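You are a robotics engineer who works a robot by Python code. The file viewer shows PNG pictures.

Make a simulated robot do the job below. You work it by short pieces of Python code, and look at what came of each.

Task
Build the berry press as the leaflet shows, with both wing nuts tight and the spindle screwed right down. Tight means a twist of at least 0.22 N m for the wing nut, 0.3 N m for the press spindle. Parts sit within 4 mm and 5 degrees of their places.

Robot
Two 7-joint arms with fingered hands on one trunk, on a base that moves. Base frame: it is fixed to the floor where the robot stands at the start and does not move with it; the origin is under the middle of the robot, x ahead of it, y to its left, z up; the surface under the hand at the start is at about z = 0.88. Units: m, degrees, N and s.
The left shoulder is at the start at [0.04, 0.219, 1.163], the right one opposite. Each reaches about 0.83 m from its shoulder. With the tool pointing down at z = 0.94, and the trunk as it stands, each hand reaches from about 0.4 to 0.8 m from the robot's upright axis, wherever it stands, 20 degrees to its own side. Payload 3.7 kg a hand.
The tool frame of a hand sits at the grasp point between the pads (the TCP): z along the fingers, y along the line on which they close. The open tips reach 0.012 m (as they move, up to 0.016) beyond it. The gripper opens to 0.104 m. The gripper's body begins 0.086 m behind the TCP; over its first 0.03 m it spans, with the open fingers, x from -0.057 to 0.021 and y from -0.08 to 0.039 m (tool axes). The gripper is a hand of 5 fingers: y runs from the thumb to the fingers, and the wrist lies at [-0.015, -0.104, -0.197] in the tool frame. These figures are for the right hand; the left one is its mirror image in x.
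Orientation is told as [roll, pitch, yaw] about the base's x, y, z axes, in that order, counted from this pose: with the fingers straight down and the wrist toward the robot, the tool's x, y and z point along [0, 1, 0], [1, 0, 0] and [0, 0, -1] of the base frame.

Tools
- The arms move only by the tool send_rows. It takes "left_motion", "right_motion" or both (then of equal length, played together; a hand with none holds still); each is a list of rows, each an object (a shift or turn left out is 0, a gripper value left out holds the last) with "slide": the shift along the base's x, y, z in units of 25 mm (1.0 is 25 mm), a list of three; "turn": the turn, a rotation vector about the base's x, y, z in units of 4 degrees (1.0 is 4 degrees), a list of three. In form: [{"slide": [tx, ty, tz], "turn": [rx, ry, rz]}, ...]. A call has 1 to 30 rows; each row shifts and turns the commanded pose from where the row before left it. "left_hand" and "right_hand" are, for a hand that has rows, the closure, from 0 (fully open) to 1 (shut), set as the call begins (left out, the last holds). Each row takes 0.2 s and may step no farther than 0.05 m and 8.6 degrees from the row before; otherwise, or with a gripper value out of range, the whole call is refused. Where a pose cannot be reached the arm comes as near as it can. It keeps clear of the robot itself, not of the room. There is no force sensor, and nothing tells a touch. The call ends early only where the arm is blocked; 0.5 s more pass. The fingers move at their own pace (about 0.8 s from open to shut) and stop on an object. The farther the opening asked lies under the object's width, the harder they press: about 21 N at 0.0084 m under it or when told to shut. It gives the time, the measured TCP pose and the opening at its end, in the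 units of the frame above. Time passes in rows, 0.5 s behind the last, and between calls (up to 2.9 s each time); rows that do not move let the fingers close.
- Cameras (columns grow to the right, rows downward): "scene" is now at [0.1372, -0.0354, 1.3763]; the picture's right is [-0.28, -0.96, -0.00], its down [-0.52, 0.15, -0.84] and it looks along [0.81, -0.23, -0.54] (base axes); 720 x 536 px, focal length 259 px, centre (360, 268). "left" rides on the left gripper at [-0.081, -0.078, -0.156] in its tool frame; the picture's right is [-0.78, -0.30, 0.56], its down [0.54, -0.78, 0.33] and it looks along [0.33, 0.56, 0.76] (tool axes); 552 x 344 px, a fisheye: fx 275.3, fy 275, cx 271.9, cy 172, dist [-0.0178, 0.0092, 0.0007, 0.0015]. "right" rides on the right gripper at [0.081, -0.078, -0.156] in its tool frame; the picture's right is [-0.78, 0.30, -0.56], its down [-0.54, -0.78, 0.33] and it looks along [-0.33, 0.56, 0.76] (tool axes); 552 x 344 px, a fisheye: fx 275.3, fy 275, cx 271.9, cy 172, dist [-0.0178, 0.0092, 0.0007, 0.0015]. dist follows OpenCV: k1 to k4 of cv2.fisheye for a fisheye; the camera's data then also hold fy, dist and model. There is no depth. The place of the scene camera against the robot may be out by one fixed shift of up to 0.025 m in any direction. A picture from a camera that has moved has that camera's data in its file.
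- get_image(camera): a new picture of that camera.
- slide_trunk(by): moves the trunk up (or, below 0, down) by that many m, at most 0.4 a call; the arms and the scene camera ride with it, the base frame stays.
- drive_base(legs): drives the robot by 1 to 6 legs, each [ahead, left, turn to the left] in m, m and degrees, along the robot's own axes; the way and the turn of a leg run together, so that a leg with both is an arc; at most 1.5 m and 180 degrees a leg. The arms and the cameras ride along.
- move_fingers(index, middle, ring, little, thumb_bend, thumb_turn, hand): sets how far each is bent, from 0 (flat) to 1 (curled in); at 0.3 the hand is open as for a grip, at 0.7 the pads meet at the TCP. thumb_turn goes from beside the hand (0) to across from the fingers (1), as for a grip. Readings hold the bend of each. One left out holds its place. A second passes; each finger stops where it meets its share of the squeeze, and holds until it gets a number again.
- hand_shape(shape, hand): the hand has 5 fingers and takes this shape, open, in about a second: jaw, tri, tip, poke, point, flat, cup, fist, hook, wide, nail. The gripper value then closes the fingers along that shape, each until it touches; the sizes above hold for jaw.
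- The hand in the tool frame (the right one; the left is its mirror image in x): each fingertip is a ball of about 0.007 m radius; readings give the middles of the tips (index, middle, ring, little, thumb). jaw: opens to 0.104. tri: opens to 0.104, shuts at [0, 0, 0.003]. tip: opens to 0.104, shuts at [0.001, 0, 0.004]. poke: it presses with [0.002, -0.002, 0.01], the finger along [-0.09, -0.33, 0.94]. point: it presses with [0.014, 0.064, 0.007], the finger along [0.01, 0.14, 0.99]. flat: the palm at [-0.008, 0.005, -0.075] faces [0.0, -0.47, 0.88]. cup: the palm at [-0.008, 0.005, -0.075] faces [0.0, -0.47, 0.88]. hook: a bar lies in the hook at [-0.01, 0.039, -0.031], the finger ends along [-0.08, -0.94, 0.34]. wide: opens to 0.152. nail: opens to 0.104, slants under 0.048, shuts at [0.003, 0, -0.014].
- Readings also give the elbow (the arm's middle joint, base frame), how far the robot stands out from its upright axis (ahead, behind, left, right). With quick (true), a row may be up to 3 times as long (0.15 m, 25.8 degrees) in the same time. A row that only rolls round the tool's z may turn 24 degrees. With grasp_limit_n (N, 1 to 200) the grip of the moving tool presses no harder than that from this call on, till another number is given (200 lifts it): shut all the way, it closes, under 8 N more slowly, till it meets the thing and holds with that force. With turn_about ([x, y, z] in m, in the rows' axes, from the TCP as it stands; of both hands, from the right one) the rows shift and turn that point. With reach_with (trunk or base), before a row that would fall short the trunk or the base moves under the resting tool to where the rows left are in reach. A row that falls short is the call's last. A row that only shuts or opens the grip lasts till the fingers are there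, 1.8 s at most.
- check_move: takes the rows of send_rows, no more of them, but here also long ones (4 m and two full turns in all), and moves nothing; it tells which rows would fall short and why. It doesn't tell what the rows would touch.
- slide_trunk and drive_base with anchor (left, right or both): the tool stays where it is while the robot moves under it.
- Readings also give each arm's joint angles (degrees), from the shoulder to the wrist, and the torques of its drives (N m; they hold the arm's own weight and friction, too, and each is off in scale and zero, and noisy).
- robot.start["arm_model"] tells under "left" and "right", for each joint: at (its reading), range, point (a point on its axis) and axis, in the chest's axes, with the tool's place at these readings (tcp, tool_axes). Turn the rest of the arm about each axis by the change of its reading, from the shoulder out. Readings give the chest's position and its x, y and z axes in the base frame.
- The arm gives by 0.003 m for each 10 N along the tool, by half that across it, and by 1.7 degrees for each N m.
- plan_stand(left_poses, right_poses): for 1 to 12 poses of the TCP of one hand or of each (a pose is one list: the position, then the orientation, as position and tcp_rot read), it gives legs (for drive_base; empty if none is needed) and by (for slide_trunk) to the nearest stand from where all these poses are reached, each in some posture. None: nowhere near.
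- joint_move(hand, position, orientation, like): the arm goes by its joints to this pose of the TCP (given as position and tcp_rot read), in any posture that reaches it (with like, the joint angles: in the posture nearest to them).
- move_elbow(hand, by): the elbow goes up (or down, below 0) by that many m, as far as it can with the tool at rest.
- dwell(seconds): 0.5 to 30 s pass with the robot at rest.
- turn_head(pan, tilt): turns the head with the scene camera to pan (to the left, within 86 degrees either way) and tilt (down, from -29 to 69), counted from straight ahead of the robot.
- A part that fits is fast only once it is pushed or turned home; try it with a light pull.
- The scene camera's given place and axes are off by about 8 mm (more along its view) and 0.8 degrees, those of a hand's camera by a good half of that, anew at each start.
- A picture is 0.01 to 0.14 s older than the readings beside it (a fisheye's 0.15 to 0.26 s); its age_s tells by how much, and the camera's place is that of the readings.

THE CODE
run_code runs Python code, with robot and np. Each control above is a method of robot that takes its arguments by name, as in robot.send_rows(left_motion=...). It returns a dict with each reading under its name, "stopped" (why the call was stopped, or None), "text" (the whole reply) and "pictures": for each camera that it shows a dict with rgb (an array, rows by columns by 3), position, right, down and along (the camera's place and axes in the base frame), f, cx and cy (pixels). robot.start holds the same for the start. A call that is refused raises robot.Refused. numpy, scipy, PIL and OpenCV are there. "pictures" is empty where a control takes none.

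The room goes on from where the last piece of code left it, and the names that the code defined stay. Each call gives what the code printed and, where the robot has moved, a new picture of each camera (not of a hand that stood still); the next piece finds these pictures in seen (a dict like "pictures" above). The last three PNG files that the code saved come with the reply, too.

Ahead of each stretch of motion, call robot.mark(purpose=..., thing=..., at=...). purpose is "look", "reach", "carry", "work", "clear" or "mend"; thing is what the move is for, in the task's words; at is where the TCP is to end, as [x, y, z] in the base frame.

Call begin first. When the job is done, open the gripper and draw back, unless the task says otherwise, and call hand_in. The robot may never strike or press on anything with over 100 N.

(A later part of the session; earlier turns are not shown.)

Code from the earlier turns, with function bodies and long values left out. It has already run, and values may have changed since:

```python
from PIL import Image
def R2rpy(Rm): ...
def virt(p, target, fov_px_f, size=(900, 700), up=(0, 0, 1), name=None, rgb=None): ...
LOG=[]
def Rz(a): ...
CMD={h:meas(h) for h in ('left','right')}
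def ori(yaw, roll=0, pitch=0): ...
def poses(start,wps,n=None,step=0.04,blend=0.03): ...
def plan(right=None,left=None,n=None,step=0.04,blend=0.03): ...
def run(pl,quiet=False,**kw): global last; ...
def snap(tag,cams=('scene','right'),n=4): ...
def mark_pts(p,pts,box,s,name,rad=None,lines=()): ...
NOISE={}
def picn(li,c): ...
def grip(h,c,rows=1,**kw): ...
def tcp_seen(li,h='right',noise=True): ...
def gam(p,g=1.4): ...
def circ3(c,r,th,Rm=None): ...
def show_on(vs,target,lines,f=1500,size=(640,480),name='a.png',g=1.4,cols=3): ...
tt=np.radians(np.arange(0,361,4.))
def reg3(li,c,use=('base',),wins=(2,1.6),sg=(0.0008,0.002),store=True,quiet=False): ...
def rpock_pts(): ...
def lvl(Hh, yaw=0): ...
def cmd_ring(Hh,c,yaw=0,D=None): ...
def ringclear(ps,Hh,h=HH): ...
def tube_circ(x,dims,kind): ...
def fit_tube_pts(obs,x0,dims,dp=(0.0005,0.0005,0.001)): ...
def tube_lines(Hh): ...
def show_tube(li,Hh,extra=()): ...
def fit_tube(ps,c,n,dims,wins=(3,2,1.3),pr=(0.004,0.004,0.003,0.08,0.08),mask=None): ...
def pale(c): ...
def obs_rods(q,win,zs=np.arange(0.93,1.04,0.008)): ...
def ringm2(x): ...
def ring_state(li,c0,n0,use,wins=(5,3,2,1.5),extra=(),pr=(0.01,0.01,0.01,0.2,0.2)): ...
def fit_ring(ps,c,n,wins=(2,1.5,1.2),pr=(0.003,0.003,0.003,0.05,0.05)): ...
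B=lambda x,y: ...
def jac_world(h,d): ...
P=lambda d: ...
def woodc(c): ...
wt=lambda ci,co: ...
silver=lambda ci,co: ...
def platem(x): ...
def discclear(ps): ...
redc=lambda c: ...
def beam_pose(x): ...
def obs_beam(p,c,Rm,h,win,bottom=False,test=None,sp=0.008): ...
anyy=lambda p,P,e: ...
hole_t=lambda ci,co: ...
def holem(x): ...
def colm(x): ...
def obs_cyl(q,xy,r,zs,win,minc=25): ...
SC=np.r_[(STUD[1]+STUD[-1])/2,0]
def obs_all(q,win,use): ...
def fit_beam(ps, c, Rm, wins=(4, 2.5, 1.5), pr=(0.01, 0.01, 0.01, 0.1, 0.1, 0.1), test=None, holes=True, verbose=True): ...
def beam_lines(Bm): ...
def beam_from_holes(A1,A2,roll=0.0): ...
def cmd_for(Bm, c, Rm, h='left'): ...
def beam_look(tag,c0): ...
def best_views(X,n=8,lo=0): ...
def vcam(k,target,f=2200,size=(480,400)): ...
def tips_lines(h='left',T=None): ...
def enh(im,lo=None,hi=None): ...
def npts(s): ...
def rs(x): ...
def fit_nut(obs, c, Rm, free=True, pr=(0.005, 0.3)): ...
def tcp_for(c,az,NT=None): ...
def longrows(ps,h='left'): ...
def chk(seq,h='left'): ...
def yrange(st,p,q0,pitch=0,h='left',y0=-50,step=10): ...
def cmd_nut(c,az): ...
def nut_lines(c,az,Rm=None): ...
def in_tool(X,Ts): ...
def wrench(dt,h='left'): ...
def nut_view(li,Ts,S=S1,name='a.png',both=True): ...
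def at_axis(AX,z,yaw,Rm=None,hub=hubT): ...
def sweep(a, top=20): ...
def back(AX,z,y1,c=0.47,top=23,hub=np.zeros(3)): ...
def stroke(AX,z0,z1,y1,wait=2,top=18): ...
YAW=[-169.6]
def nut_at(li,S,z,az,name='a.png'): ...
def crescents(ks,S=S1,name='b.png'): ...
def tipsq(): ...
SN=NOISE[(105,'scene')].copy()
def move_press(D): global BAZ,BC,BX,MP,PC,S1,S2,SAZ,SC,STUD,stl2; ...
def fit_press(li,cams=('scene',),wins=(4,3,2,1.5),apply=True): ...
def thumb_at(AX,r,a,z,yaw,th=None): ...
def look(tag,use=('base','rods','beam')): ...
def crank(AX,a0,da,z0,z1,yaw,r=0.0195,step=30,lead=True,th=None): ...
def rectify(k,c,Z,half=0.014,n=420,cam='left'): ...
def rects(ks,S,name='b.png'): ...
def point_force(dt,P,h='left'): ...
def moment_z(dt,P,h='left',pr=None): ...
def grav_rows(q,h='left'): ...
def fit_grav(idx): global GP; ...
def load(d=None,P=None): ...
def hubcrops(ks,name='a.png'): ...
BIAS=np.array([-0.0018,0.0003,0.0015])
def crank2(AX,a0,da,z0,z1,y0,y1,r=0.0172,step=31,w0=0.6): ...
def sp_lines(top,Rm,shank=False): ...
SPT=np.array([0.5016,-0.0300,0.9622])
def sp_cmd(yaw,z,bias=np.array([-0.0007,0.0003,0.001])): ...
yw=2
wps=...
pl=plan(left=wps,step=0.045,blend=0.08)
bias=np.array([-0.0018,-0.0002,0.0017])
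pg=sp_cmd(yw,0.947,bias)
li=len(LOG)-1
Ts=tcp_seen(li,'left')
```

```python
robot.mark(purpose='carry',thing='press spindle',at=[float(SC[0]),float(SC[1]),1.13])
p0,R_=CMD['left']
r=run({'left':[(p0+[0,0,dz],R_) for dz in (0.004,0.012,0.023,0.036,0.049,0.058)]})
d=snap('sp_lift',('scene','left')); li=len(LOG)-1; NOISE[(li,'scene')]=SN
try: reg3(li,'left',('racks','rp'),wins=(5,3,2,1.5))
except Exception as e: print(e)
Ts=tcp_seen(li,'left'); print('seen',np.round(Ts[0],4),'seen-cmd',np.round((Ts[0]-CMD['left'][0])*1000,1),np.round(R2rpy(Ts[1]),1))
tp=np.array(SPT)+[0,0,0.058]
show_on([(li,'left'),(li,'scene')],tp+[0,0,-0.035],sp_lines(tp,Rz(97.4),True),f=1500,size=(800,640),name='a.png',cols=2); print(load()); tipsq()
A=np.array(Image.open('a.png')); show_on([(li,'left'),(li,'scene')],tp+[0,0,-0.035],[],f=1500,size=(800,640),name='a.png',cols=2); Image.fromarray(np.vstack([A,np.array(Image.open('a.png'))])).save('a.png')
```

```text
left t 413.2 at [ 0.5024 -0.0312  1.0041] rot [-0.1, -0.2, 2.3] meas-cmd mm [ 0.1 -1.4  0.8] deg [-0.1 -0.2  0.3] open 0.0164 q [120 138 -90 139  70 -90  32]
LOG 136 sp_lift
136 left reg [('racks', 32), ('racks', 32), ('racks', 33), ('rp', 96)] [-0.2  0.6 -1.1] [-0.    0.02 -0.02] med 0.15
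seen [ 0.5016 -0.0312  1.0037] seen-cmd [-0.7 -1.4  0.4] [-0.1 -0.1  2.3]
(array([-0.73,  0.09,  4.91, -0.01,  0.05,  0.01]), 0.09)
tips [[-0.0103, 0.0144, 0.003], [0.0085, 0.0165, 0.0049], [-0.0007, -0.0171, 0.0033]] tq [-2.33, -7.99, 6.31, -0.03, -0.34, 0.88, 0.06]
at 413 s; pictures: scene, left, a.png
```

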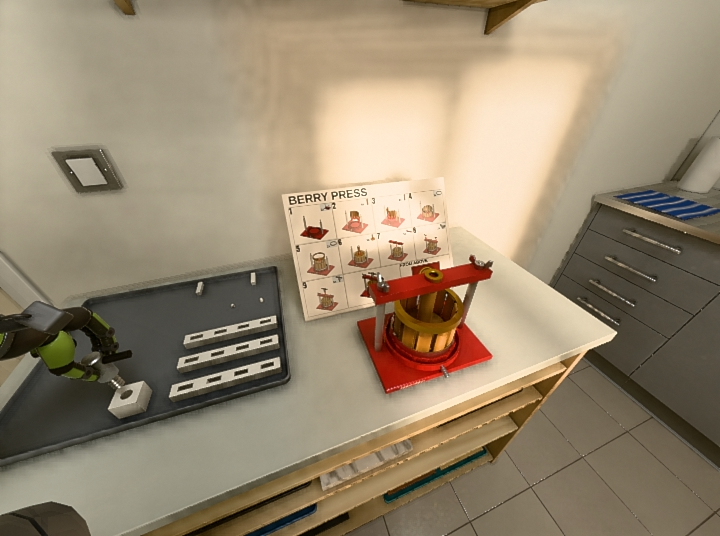

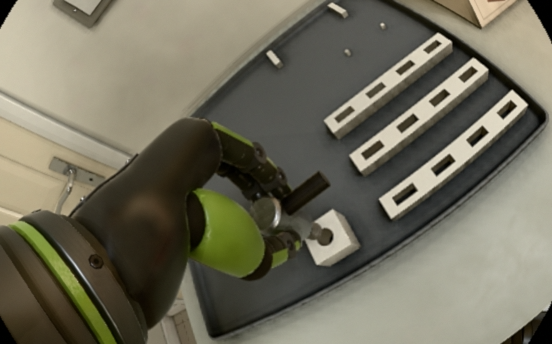

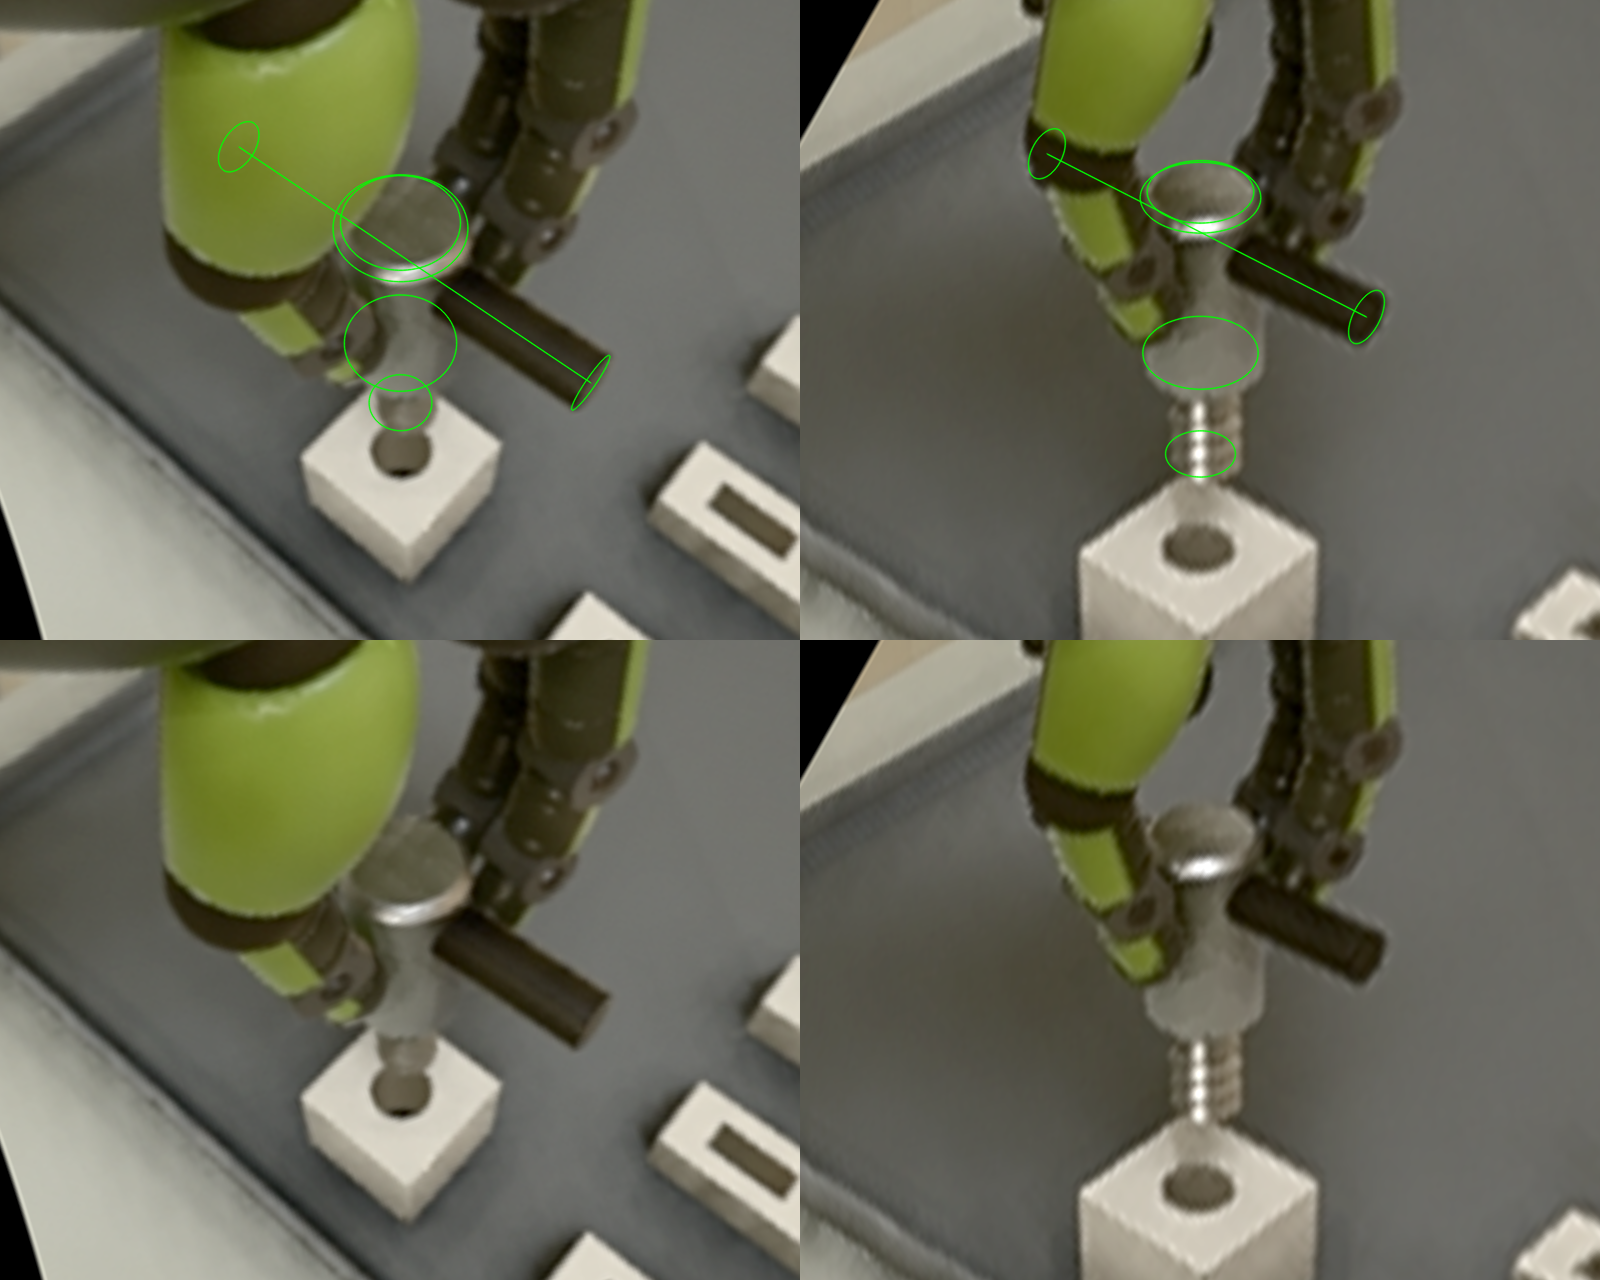

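```python
y2=20
AX=np.array(SC[:2])-BIAS[:2]
wps=[(np.array([0.515,-0.10,1.08]),ori(yw+2)),(np.array([0.53,-0.37,1.172]),ori(11)),(np.r_[AX+[0,0.012],1.172],ori(y2-0.5)),(np.r_[AX,1.143],ori(y2))]
pl=plan(left=wps,step=0.04,blend=0.05)
print(np.round([np.r_[p,R2rpy(R)[2]] for p,R in pl['left']],3)); print(chk(pl['left']))
```

```text
[[ 0.504 -0.038  1.013  2.24 ]
 [ 0.507 -0.057  1.033  2.78 ]
 [ 0.512 -0.084  1.061  3.548]
 [ 0.515 -0.116  1.082  4.394]
 [ 0.518 -0.151  1.097  5.322]
 [ 0.52  -0.188  1.11   6.285]
 [ 0.522 -0.225  1.123  7.247]
 [ 0.524 -0.262  1.135  8.21 ]
 [ 0.526 -0.3    1.148  9.172]
 [ 0.528 -0.337  1.16  10.156]
 [ 0.529 -0.375  1.169 11.359]
 [ 0.53  -0.413  1.172 12.832]
 [ 0.529 -0.453  1.172 14.486]
 [ 0.529 -0.492  1.172 16.145]
 [ 0.529 -0.531  1.171 17.789]
 [ 0.528 -0.562  1.161 19.099]
 [ 0.528 -0.577  1.149 19.745]
 [ 0.528 -0.583  1.143 20.   ]]
['every row is in reach']
at 413 s; pictures: scene
```

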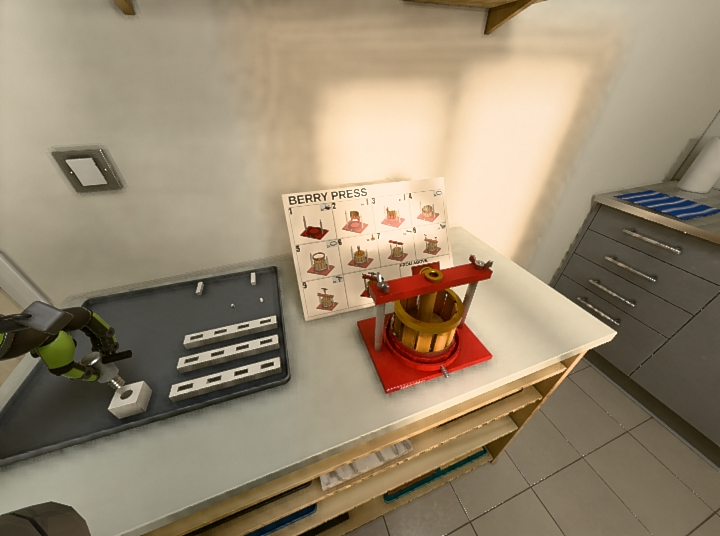

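```python
r=run(pl); YAW[0]=y2
li,Ts=look('sp_hover'); tipsq(); print(load())
tp=Ts[0]+Ts[1]@np.array([0.0005,-0.0003,-0.0155]); print(tp)
col=[circ3(np.r_[SC[:2],1.0693],rr,tt)[0] for rr in (0.0088,)]
tg=np.r_[SC[:2],1.11]
show_on([(li,'left'),(li,'scene')],tg,sp_lines(tp,Rz(115),True)+col,f=1700,size=(800,700),name='a.png',cols=2)
A=np.array(Image.open('a.png')); show_on([(li,'left'),(li,'scene')],tg,[],f=1700,size=(800,700),name='a.png',cols=2); Image.fromarray(np.vstack([A,np.array(Image.open('a.png'))])).save('a.png')
```

```text
left t 418.0 at [ 0.5276 -0.5842  1.1429] rot [0.1, -0.4, 20.4] meas-cmd mm [-0.8 -1.  -0.1] deg [ 0.2 -0.3  0.4] open 0.0167 q [ 129    7 -113   78   98 -100  114]
LOG 137 sp_hover
137 press moved mm,deg [-0.1  -0.24  0.18] n 191 med 0.26 S1 [ 0.5154 -0.4838  1.0755] SC [ 0.5265 -0.5832] az 96.34
137 left reg [('base', 102), ('rod', 6), ('rod', 1), ('rod', 2), ('beam', 11)] [ 0.7 -0.8 -0.6] [ 0.07  0.07 -0.02] med 0.14
seen [ 0.5283 -0.585   1.1448] seen-cmd [-0.  -1.8  1.8] [-0.  -0.3 20.3]
tips [[-0.0103, 0.0144, 0.003], [0.0085, 0.0165, 0.0049], [-0.0007, -0.0171, 0.0033]] tq [15.47, 3.04, 5.16, -3.56, -0.86, -0.28, 0.07]
(array([ 0.89, -0.04,  0.03,  0.03, -0.13,  0.01]), 0.09)
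[ 0.5278 -0.5847  1.1603]
at 418 s; pictures: scene, left, a.png
```

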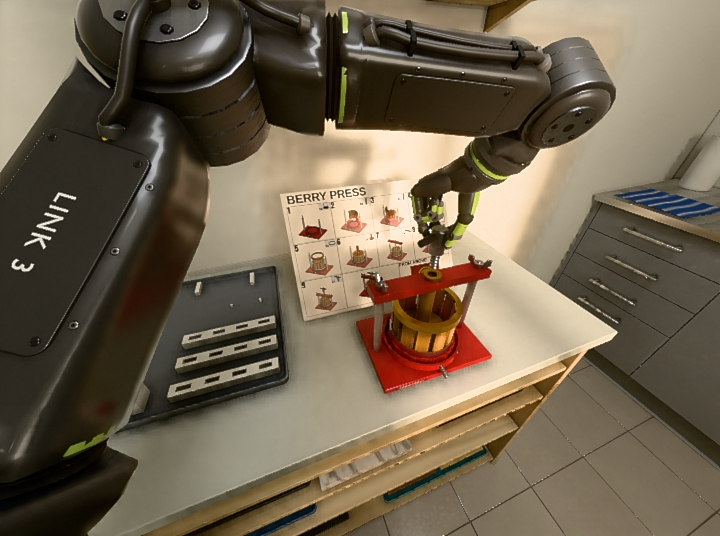

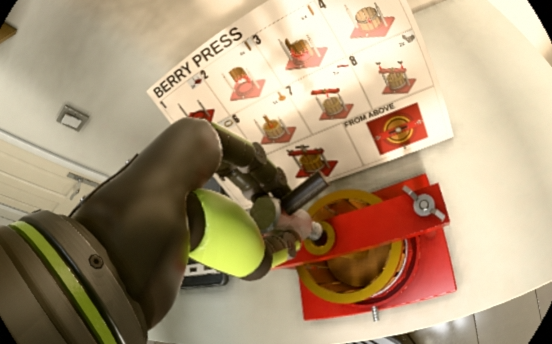

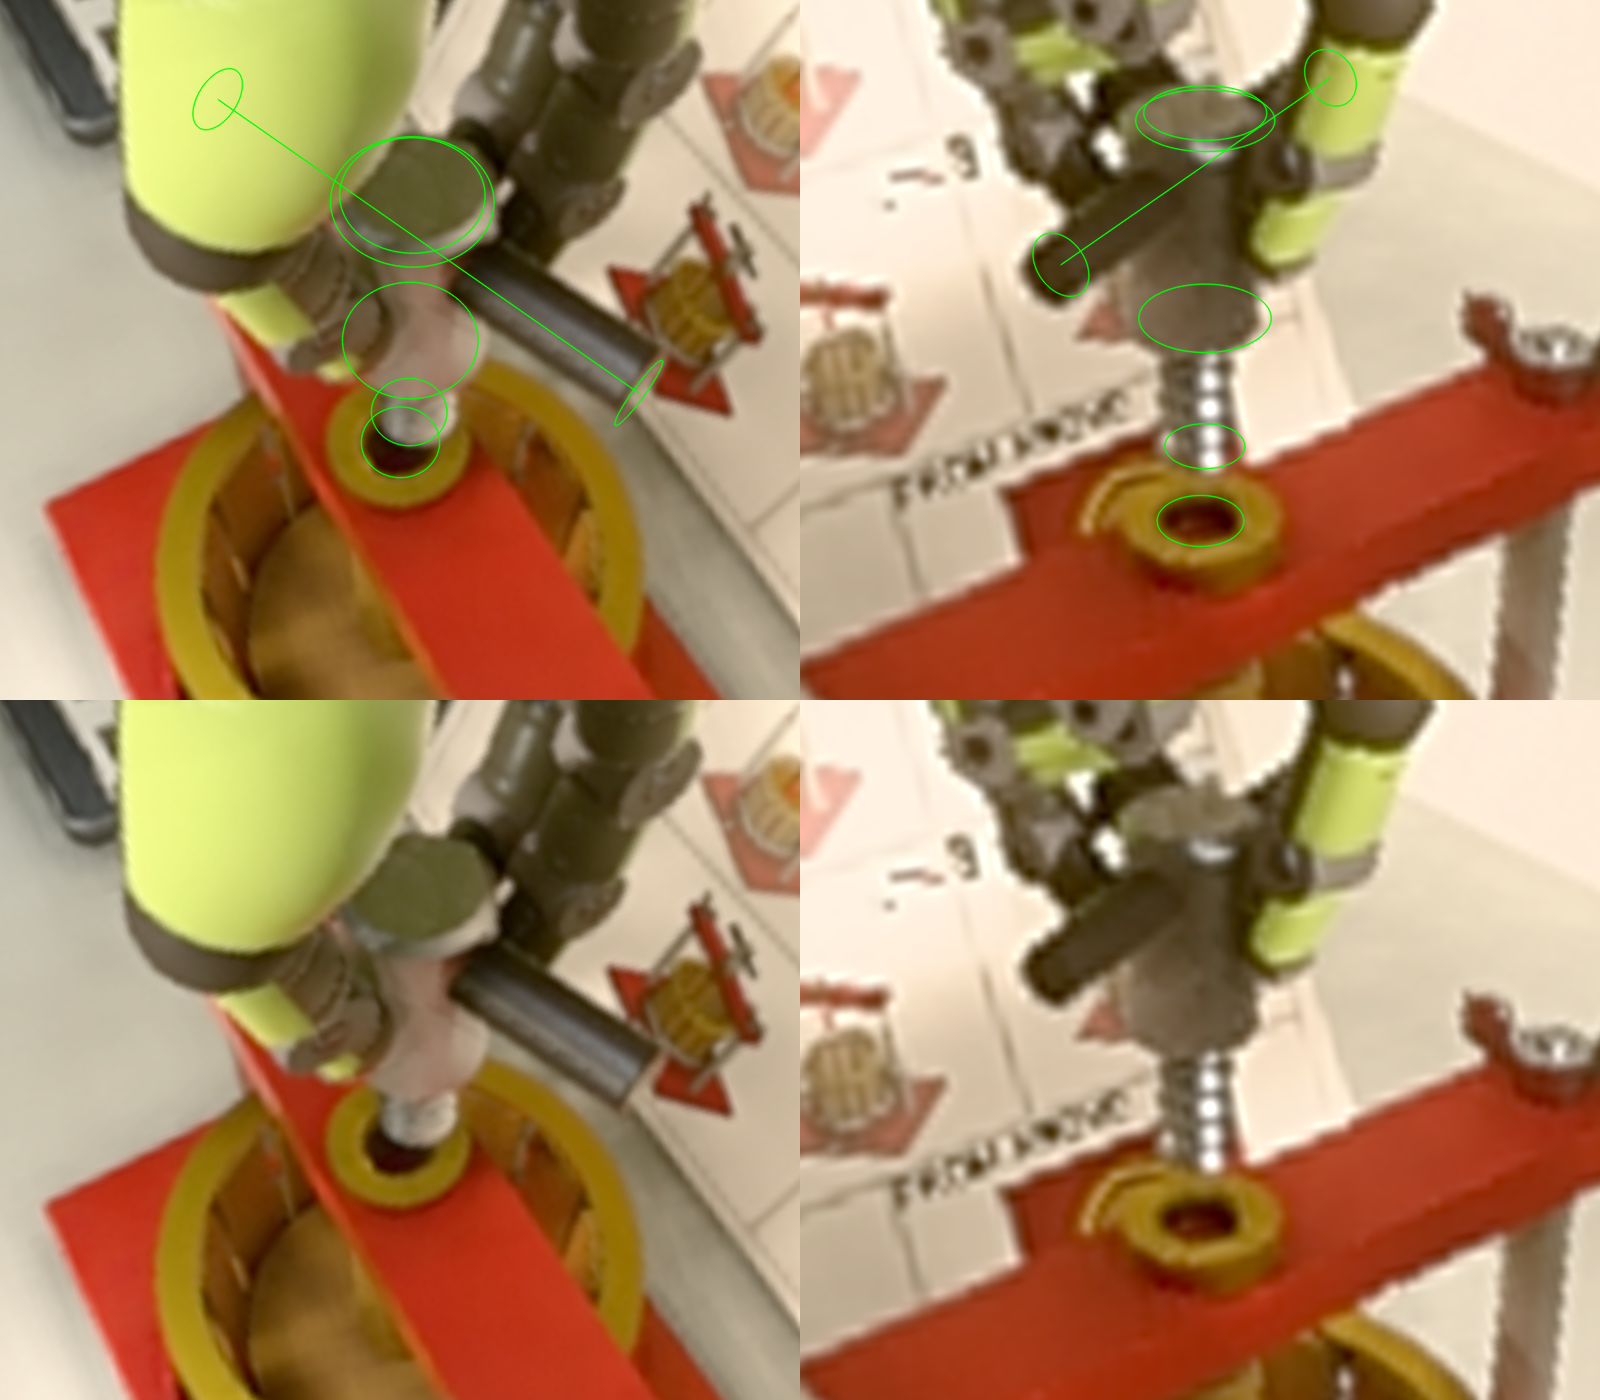

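```python
tg=np.r_[SC[:2],1.088]
V={}
ims=[]
for c in ('left','scene'):
    p=picn(li,c); d=np.linalg.norm(tg-p['position']); q=virt(gam(p,1.0),tg,3000*d/0.33,(800,1200)); V[c]=q
    ims.append(mark_pts(q,[],(0,0,800,1200),1,None,lines=[]))
    print(c,np.round(q['right'],3),np.round(q['along'],3),round(d,3))
A=np.hstack(ims).copy()
for x in range(0,1600,50): A[:12,x]=(0,0,255); A[-12:,x]=(0,0,255)
Image.fromarray(A).save('a.png')
```

```text
left [ 0.912 -0.41   0.   ] [ 0.19   0.423 -0.886] 0.24
scene [-0.518 -0.855  0.   ] [ 0.707 -0.429 -0.562] 0.474
at 418 s; pictures: a.png
```

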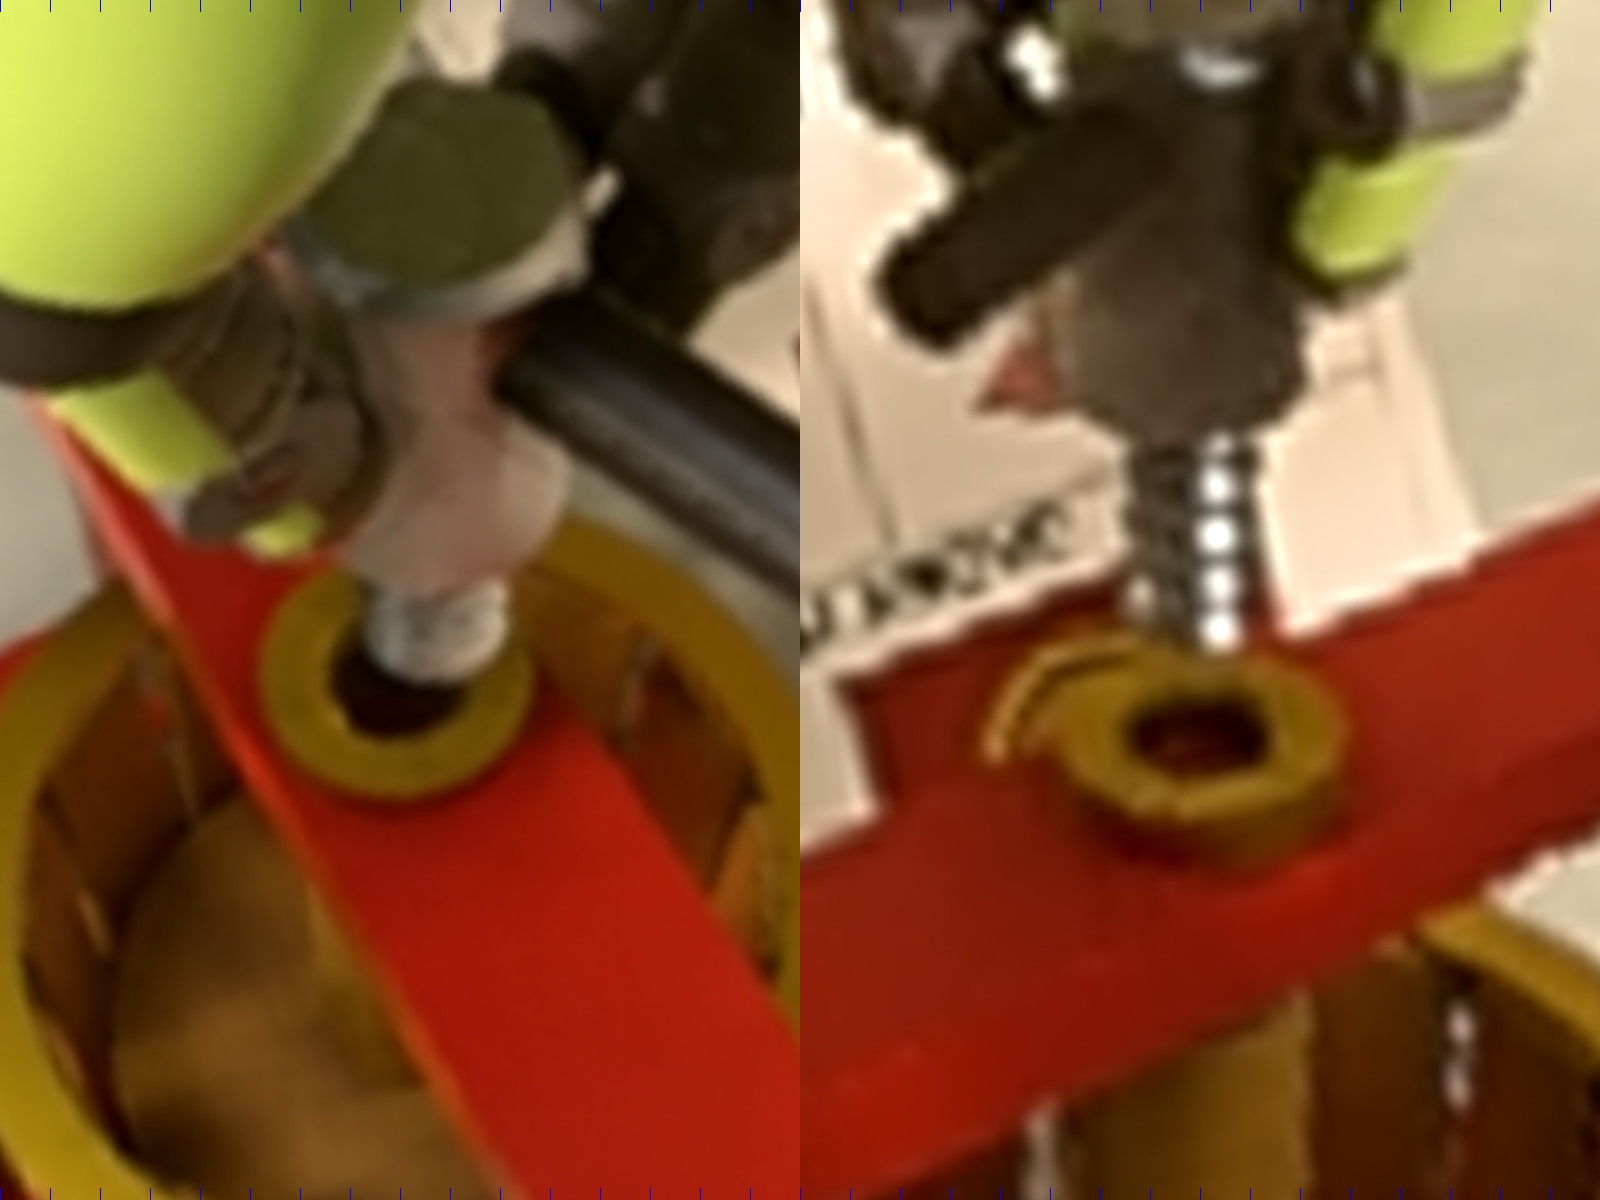

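```python
p0,R_=CMD['left']; p1=p0+[-0.0040,0.0019,0]; p1[2]=1.1305
r=run({'left':[(p0+(p1-p0)*np.array([a,a,b]),R_) for a,b in ((0.5,0.25),(0.9,0.7),(1,1))]})
li,Ts=look('sp_mouth'); print(load())
def zoom2(li,z=1.075,f=3000,size=(800,900),name='a.png',lines=[],g=1.0):
    tg=np.r_[SC[:2],z]; ims=[]
    for c in ('left','scene'):
        p=picn(li,c); d=np.linalg.norm(tg-p['position']); q=virt(gam(p,g),tg,f*d/0.33,size); V[c]=q
        ims.append(mark_pts(q,[],(0,0)+size,1,None,lines=lines)); print(c,np.round(q['right'],3),np.round(q['along'],3),round(d,3))
    A=np.hstack(ims).copy()
    for x in range(0,2*size[0],50): A[:12,x]=(0,0,255); A[-12:,x]=(0,0,255)
    Image.fromarray(A).save(name)
zoom2(li,1.08)
```

```text
left t 418.9 at [ 0.5238 -0.5819  1.1325] rot [0.1, -0.4, 20.3] meas-cmd mm [-0.6 -0.6  2. ] deg [ 0.2 -0.3  0.3] open 0.0167 q [ 128    7 -113   80   97 -100  116]
LOG 138 sp_mouth
138 press moved mm,deg [-0.06 -0.2   0.18] n 188 med 0.25 S1 [ 0.5154 -0.4837  1.0755] SC [ 0.5265 -0.5831] az 96.34
138 left reg [('base', 101), ('rod', 8), ('beam', 10)] [-0.8 -0.9 -1.2] [ 0.05 -0.08 -0.03] med 0.24
seen [ 0.5239 -0.5818  1.1336] seen-cmd [-0.4 -0.4  3.1] [ 0.1 -0.4 20.4]
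(array([ 0.64, -0.  ,  0.56,  0.  ,  0.01, -0.04]), 0.09)
left [ 0.892 -0.451  0.   ] [ 0.211  0.417 -0.884] 0.237
scene [-0.518 -0.855  0.   ] [ 0.701 -0.425 -0.573] 0.479
at 419 s; pictures: scene, left, a.png
```

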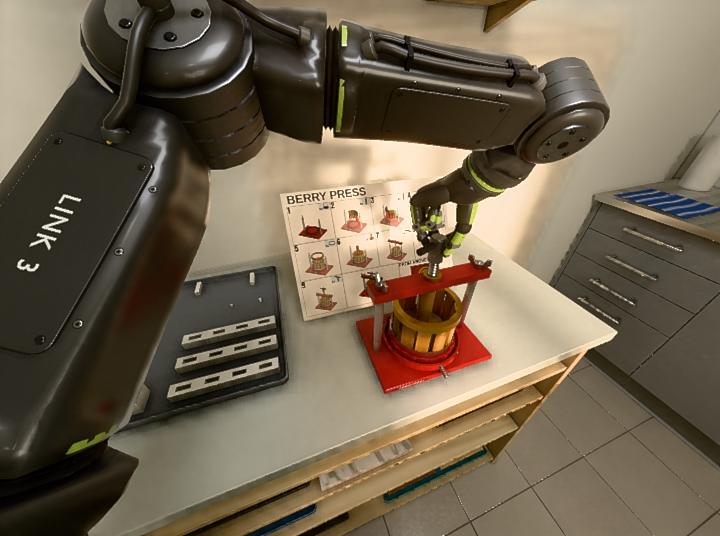

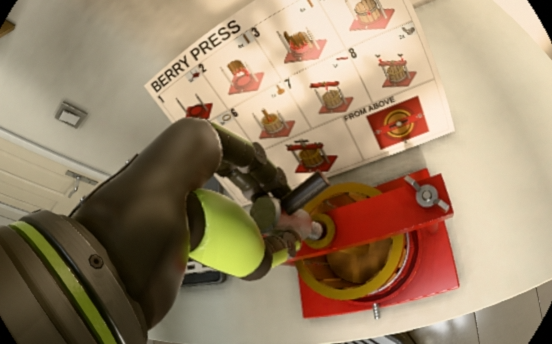

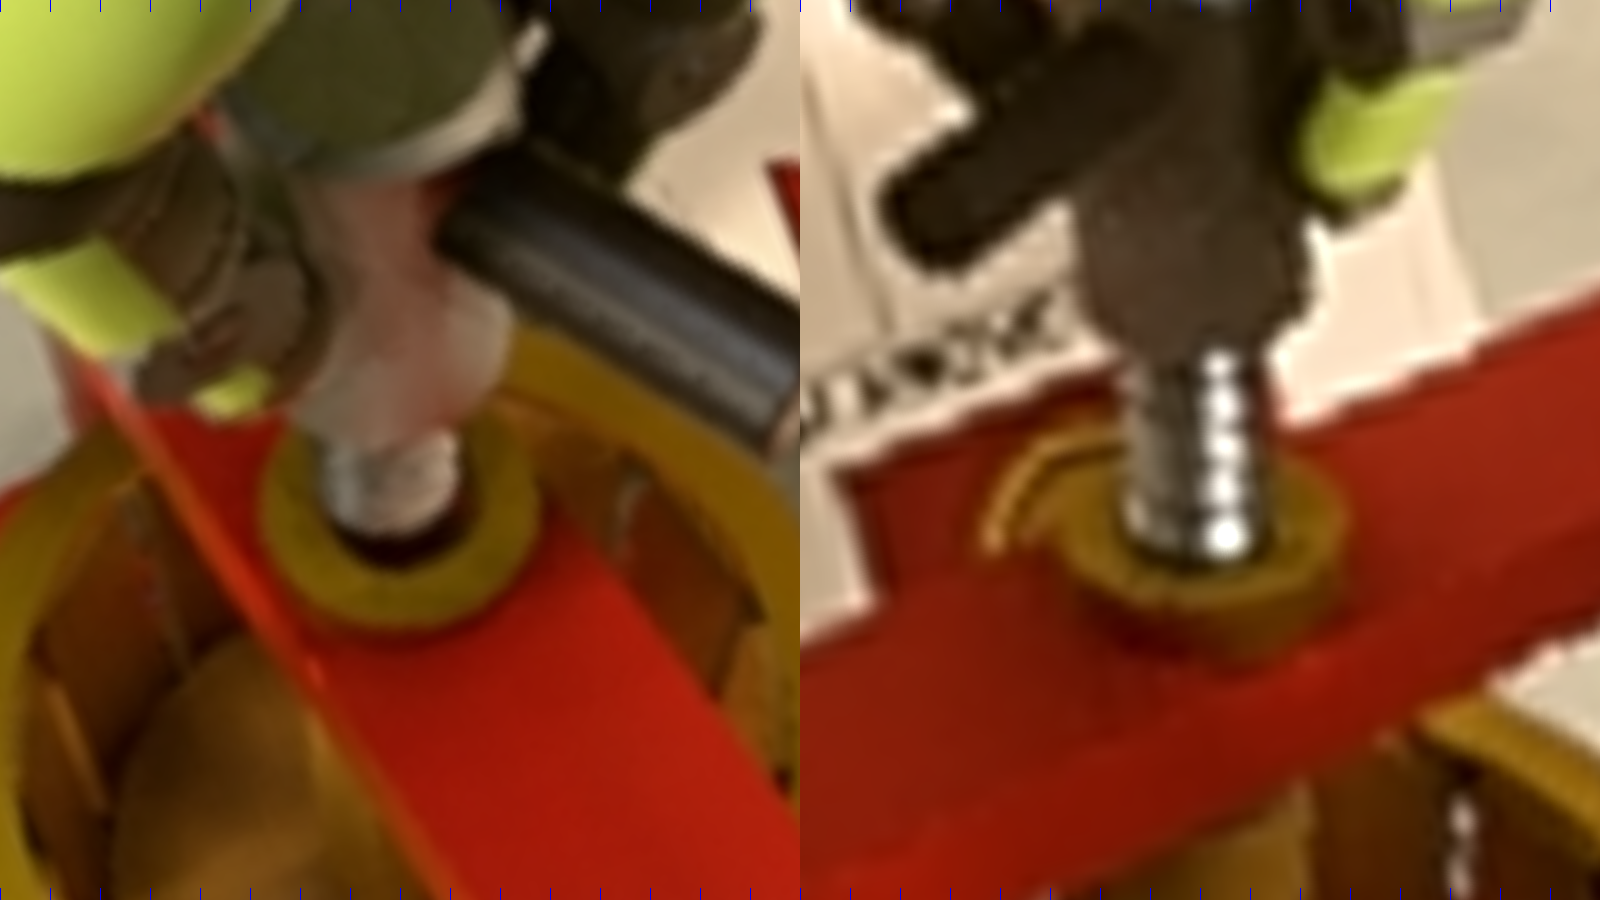

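```python
p0,R_=CMD['left']; p1=p0+[0.0009,-0.0007,0]; p1[2]=1.1215
r=run({'left':[(p0+(p1-p0)*np.array([a,a,b]),R_) for a,b in ((1,0.1),(1,0.35),(1,0.7),(1,1))]})
li,Ts=look('sp_in1'); print(load()); tipsq()
zoom2(li,1.08)
```

```text
left t 420.2 at [ 0.5252 -0.5841  1.1245] rot [0.0, -0.4, 20.3] meas-cmd mm [-0.1 -2.1  3. ] deg [ 0.1 -0.4  0.3] open 0.0167 q [ 128    8 -113   81   96  -99  116]
LOG 139 sp_in1
139 press moved mm,deg [-0.06 -0.2   0.06] n 188 med 0.21 S1 [ 0.5156 -0.4837  1.0755] SC [ 0.5265 -0.5831] az 96.23
139 left reg [('base', 99), ('rod', 5), ('beam', 11)] [-0.5 -0.2 -0.6] [-0.02 -0.02  0.01] med 0.15
seen [ 0.5255 -0.5833  1.1235] seen-cmd [ 0.3 -1.3  2. ] [ 0.  -0.3 20.3]
(array([-1.2 ,  3.21, -2.17,  0.  , -0.04,  0.03]), 0.09)
tips [[-0.0105, 0.0141, 0.0034], [0.0085, 0.0165, 0.0049], [-0.0027, -0.0173, 0.003]] tq [13.99, 3.56, 4.98, -2.79, 0.04, -0.87, -0.09]
left [ 0.9   -0.436  0.   ] [ 0.212  0.438 -0.874] 0.229
scene [-0.517 -0.856  0.   ] [ 0.701 -0.423 -0.574] 0.478
at 420 s; pictures: scene, left, a.png
```

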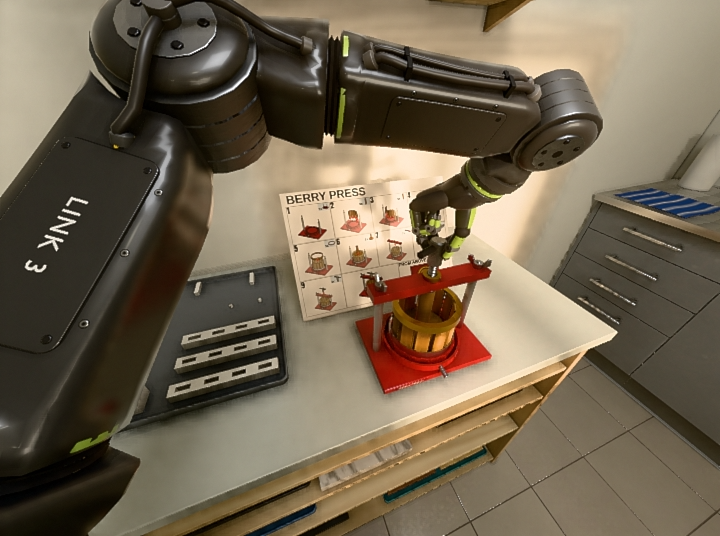

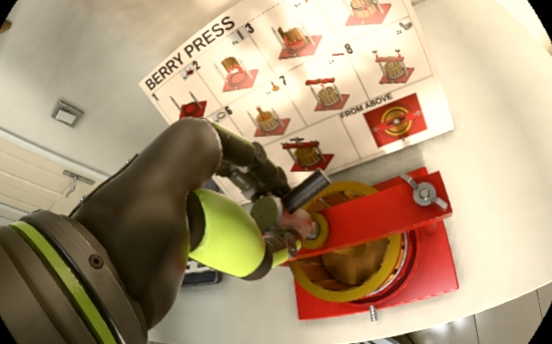

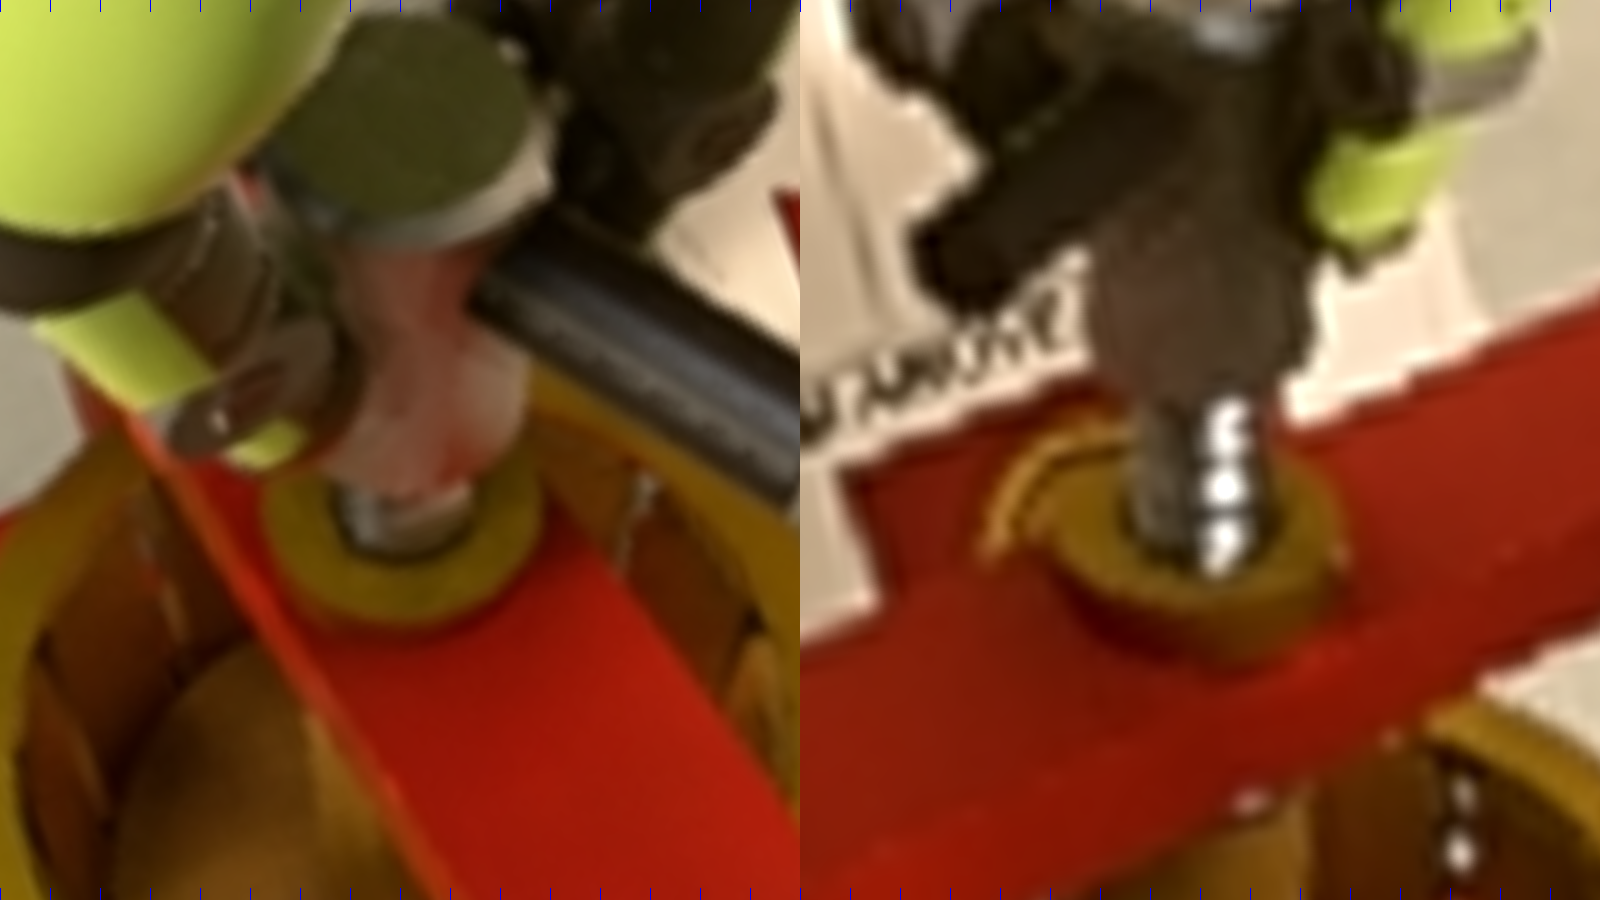

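```python
def sp_at(li,z,az,name='a.png',f=2300,g=1.5,cams=('left','scene')):
    tp=np.r_[SC[:2],z]; tg=np.r_[SC[:2],z-0.025]
    vs=[(li,c) for c in cams]
    show_on(vs,tg,sp_lines(tp,Rz(az))+[circ3(np.r_[SC[:2],1.0693],0.0155,tt)[0]],f=f,size=(900,700),name=name,cols=len(vs),g=g); A=np.array(Image.open(name))
    show_on(vs,tg,[],f=f,size=(900,700),name=name,cols=len(vs),g=g); Image.fromarray(np.vstack([A,np.array(Image.open(name))])).save(name)
sp_at(li,1.1415,117); print(in_tool(np.r_[SC[:2],1.1415],Ts))
```

```text
[ 0.      0.0012 -0.018 ]
at 420 s; pictures: a.png
```

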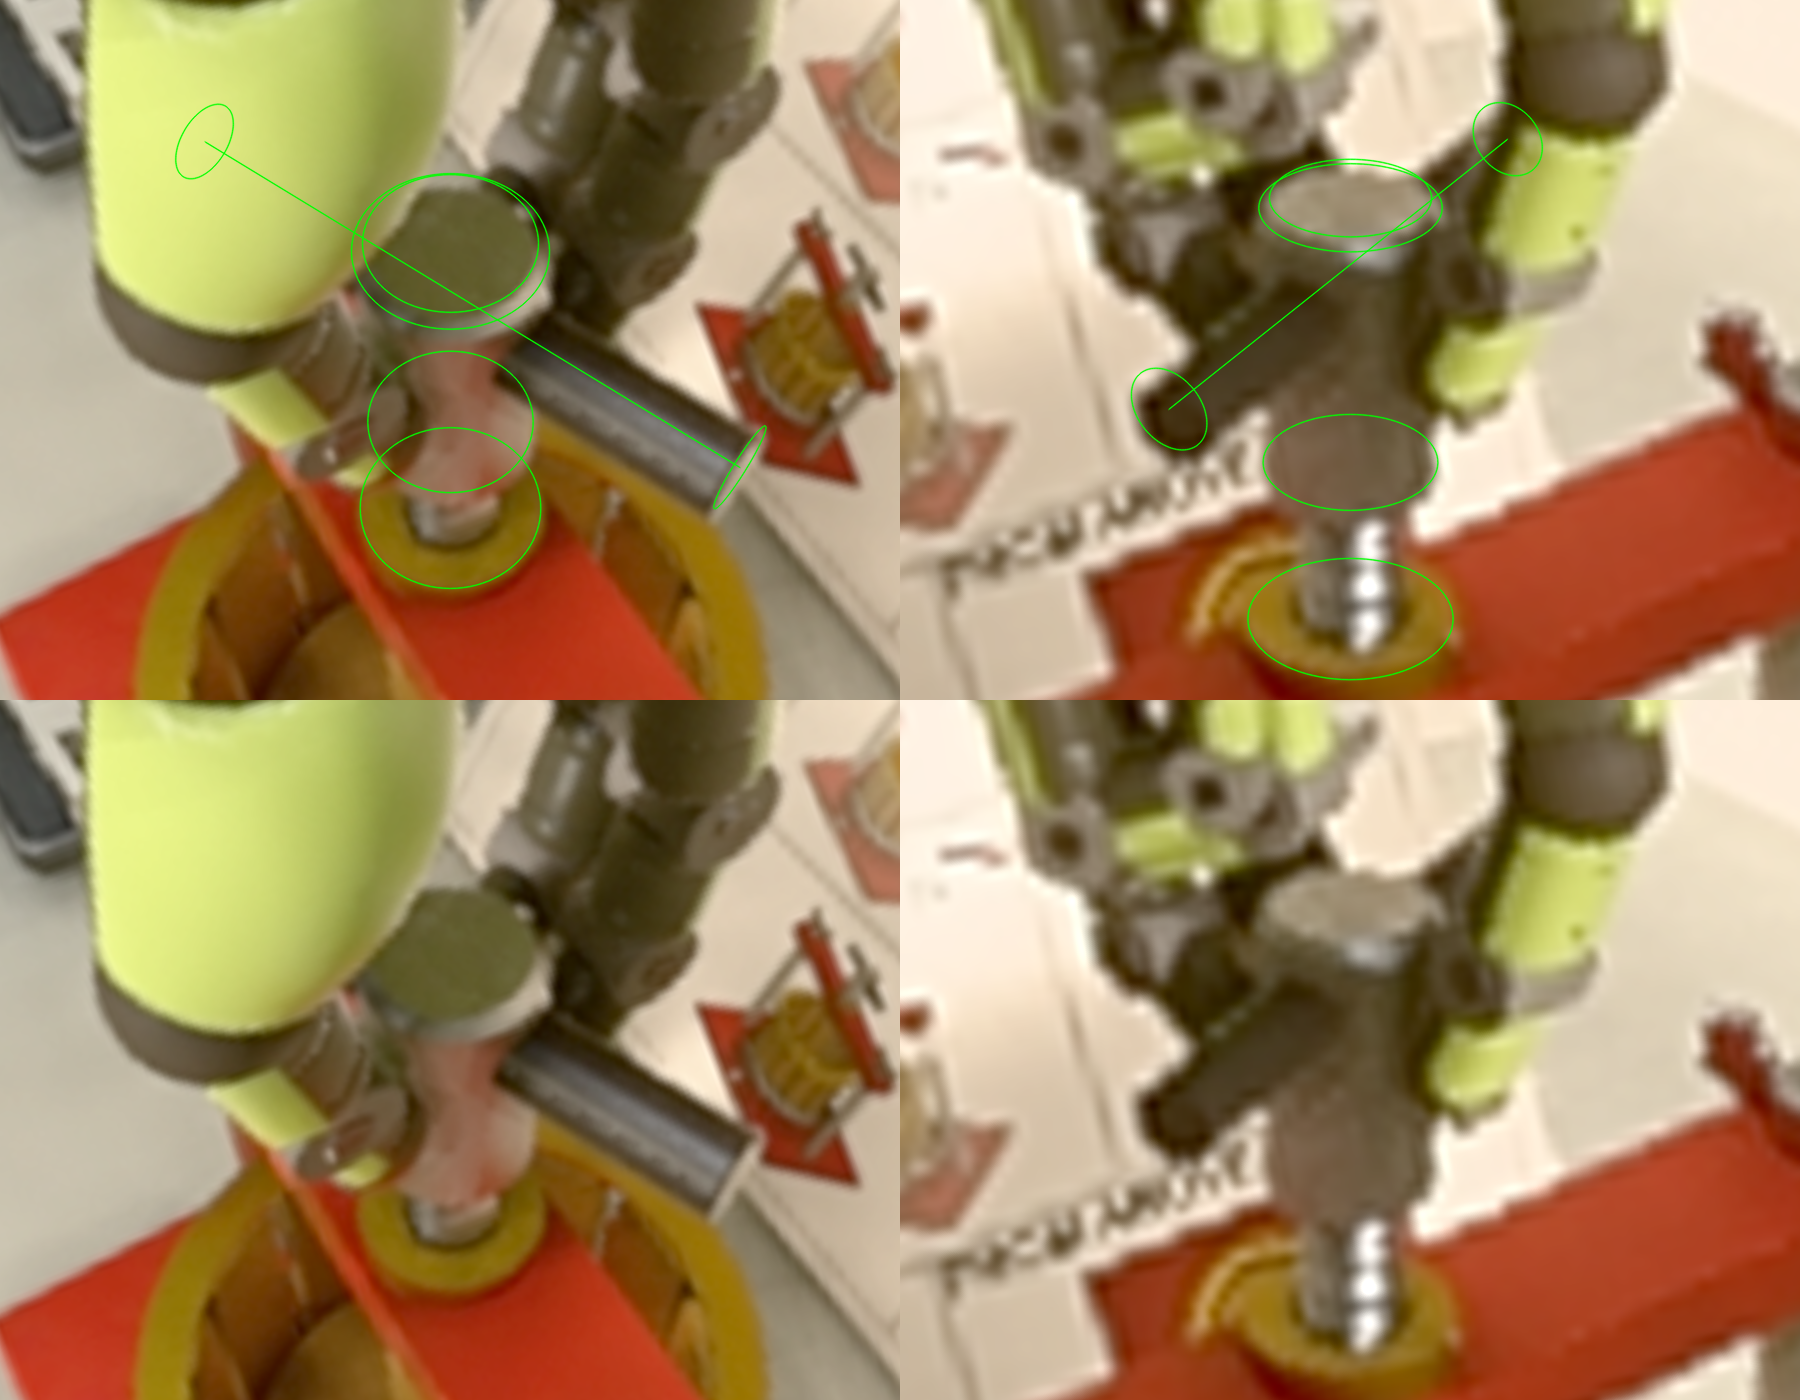

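```python
p0,R_=CMD['left']; p1=p0+[0.0004,-0.0012,-0.004]
r=run({'left':[(p0+(p1-p0)*np.array([a,a,b]),R_) for a,b in ((1,0.5),(1,1))]})
li,Ts=look('sp_in2'); print(load()); tipsq(); sp_at(li,1.137,117)
```

```text
left t 420.7 at [ 0.5251 -0.5842  1.1241] rot [-0.1, -0.5, 20.4] meas-cmd mm [-0.6 -1.   6.6] deg [ 0.1 -0.5  0.4] open 0.0168 q [ 127    7 -113   81   96  -99  117]
LOG 140 sp_in2
140 press moved mm,deg [-0.08 -0.25  0.07] n 186 med 0.24 S1 [ 0.5156 -0.4838  1.0755] SC [ 0.5265 -0.5832] az 96.23
140 left reg [('base', 98), ('rod', 5), ('beam', 11)] [-0.3  0.2 -0.3] [-0.04 -0.02  0.07] med 0.14
seen [ 0.5249 -0.5833  1.1241] seen-cmd [-0.7 -0.   6.6] [-0.1 -0.5 20.4]
(array([-2.57,  2.54, -8.47,  0.02, -0.12,  0.05]), 0.09)
tips [[-0.0105, 0.0141, 0.0034], [0.0085, 0.0165, 0.0049], [-0.0015, -0.0178, 0.0031]] tq [11.24, 1.87, 4.13, -0.97, 0.8, -0.51, -0.13]
at 421 s; pictures: scene, a.png
```

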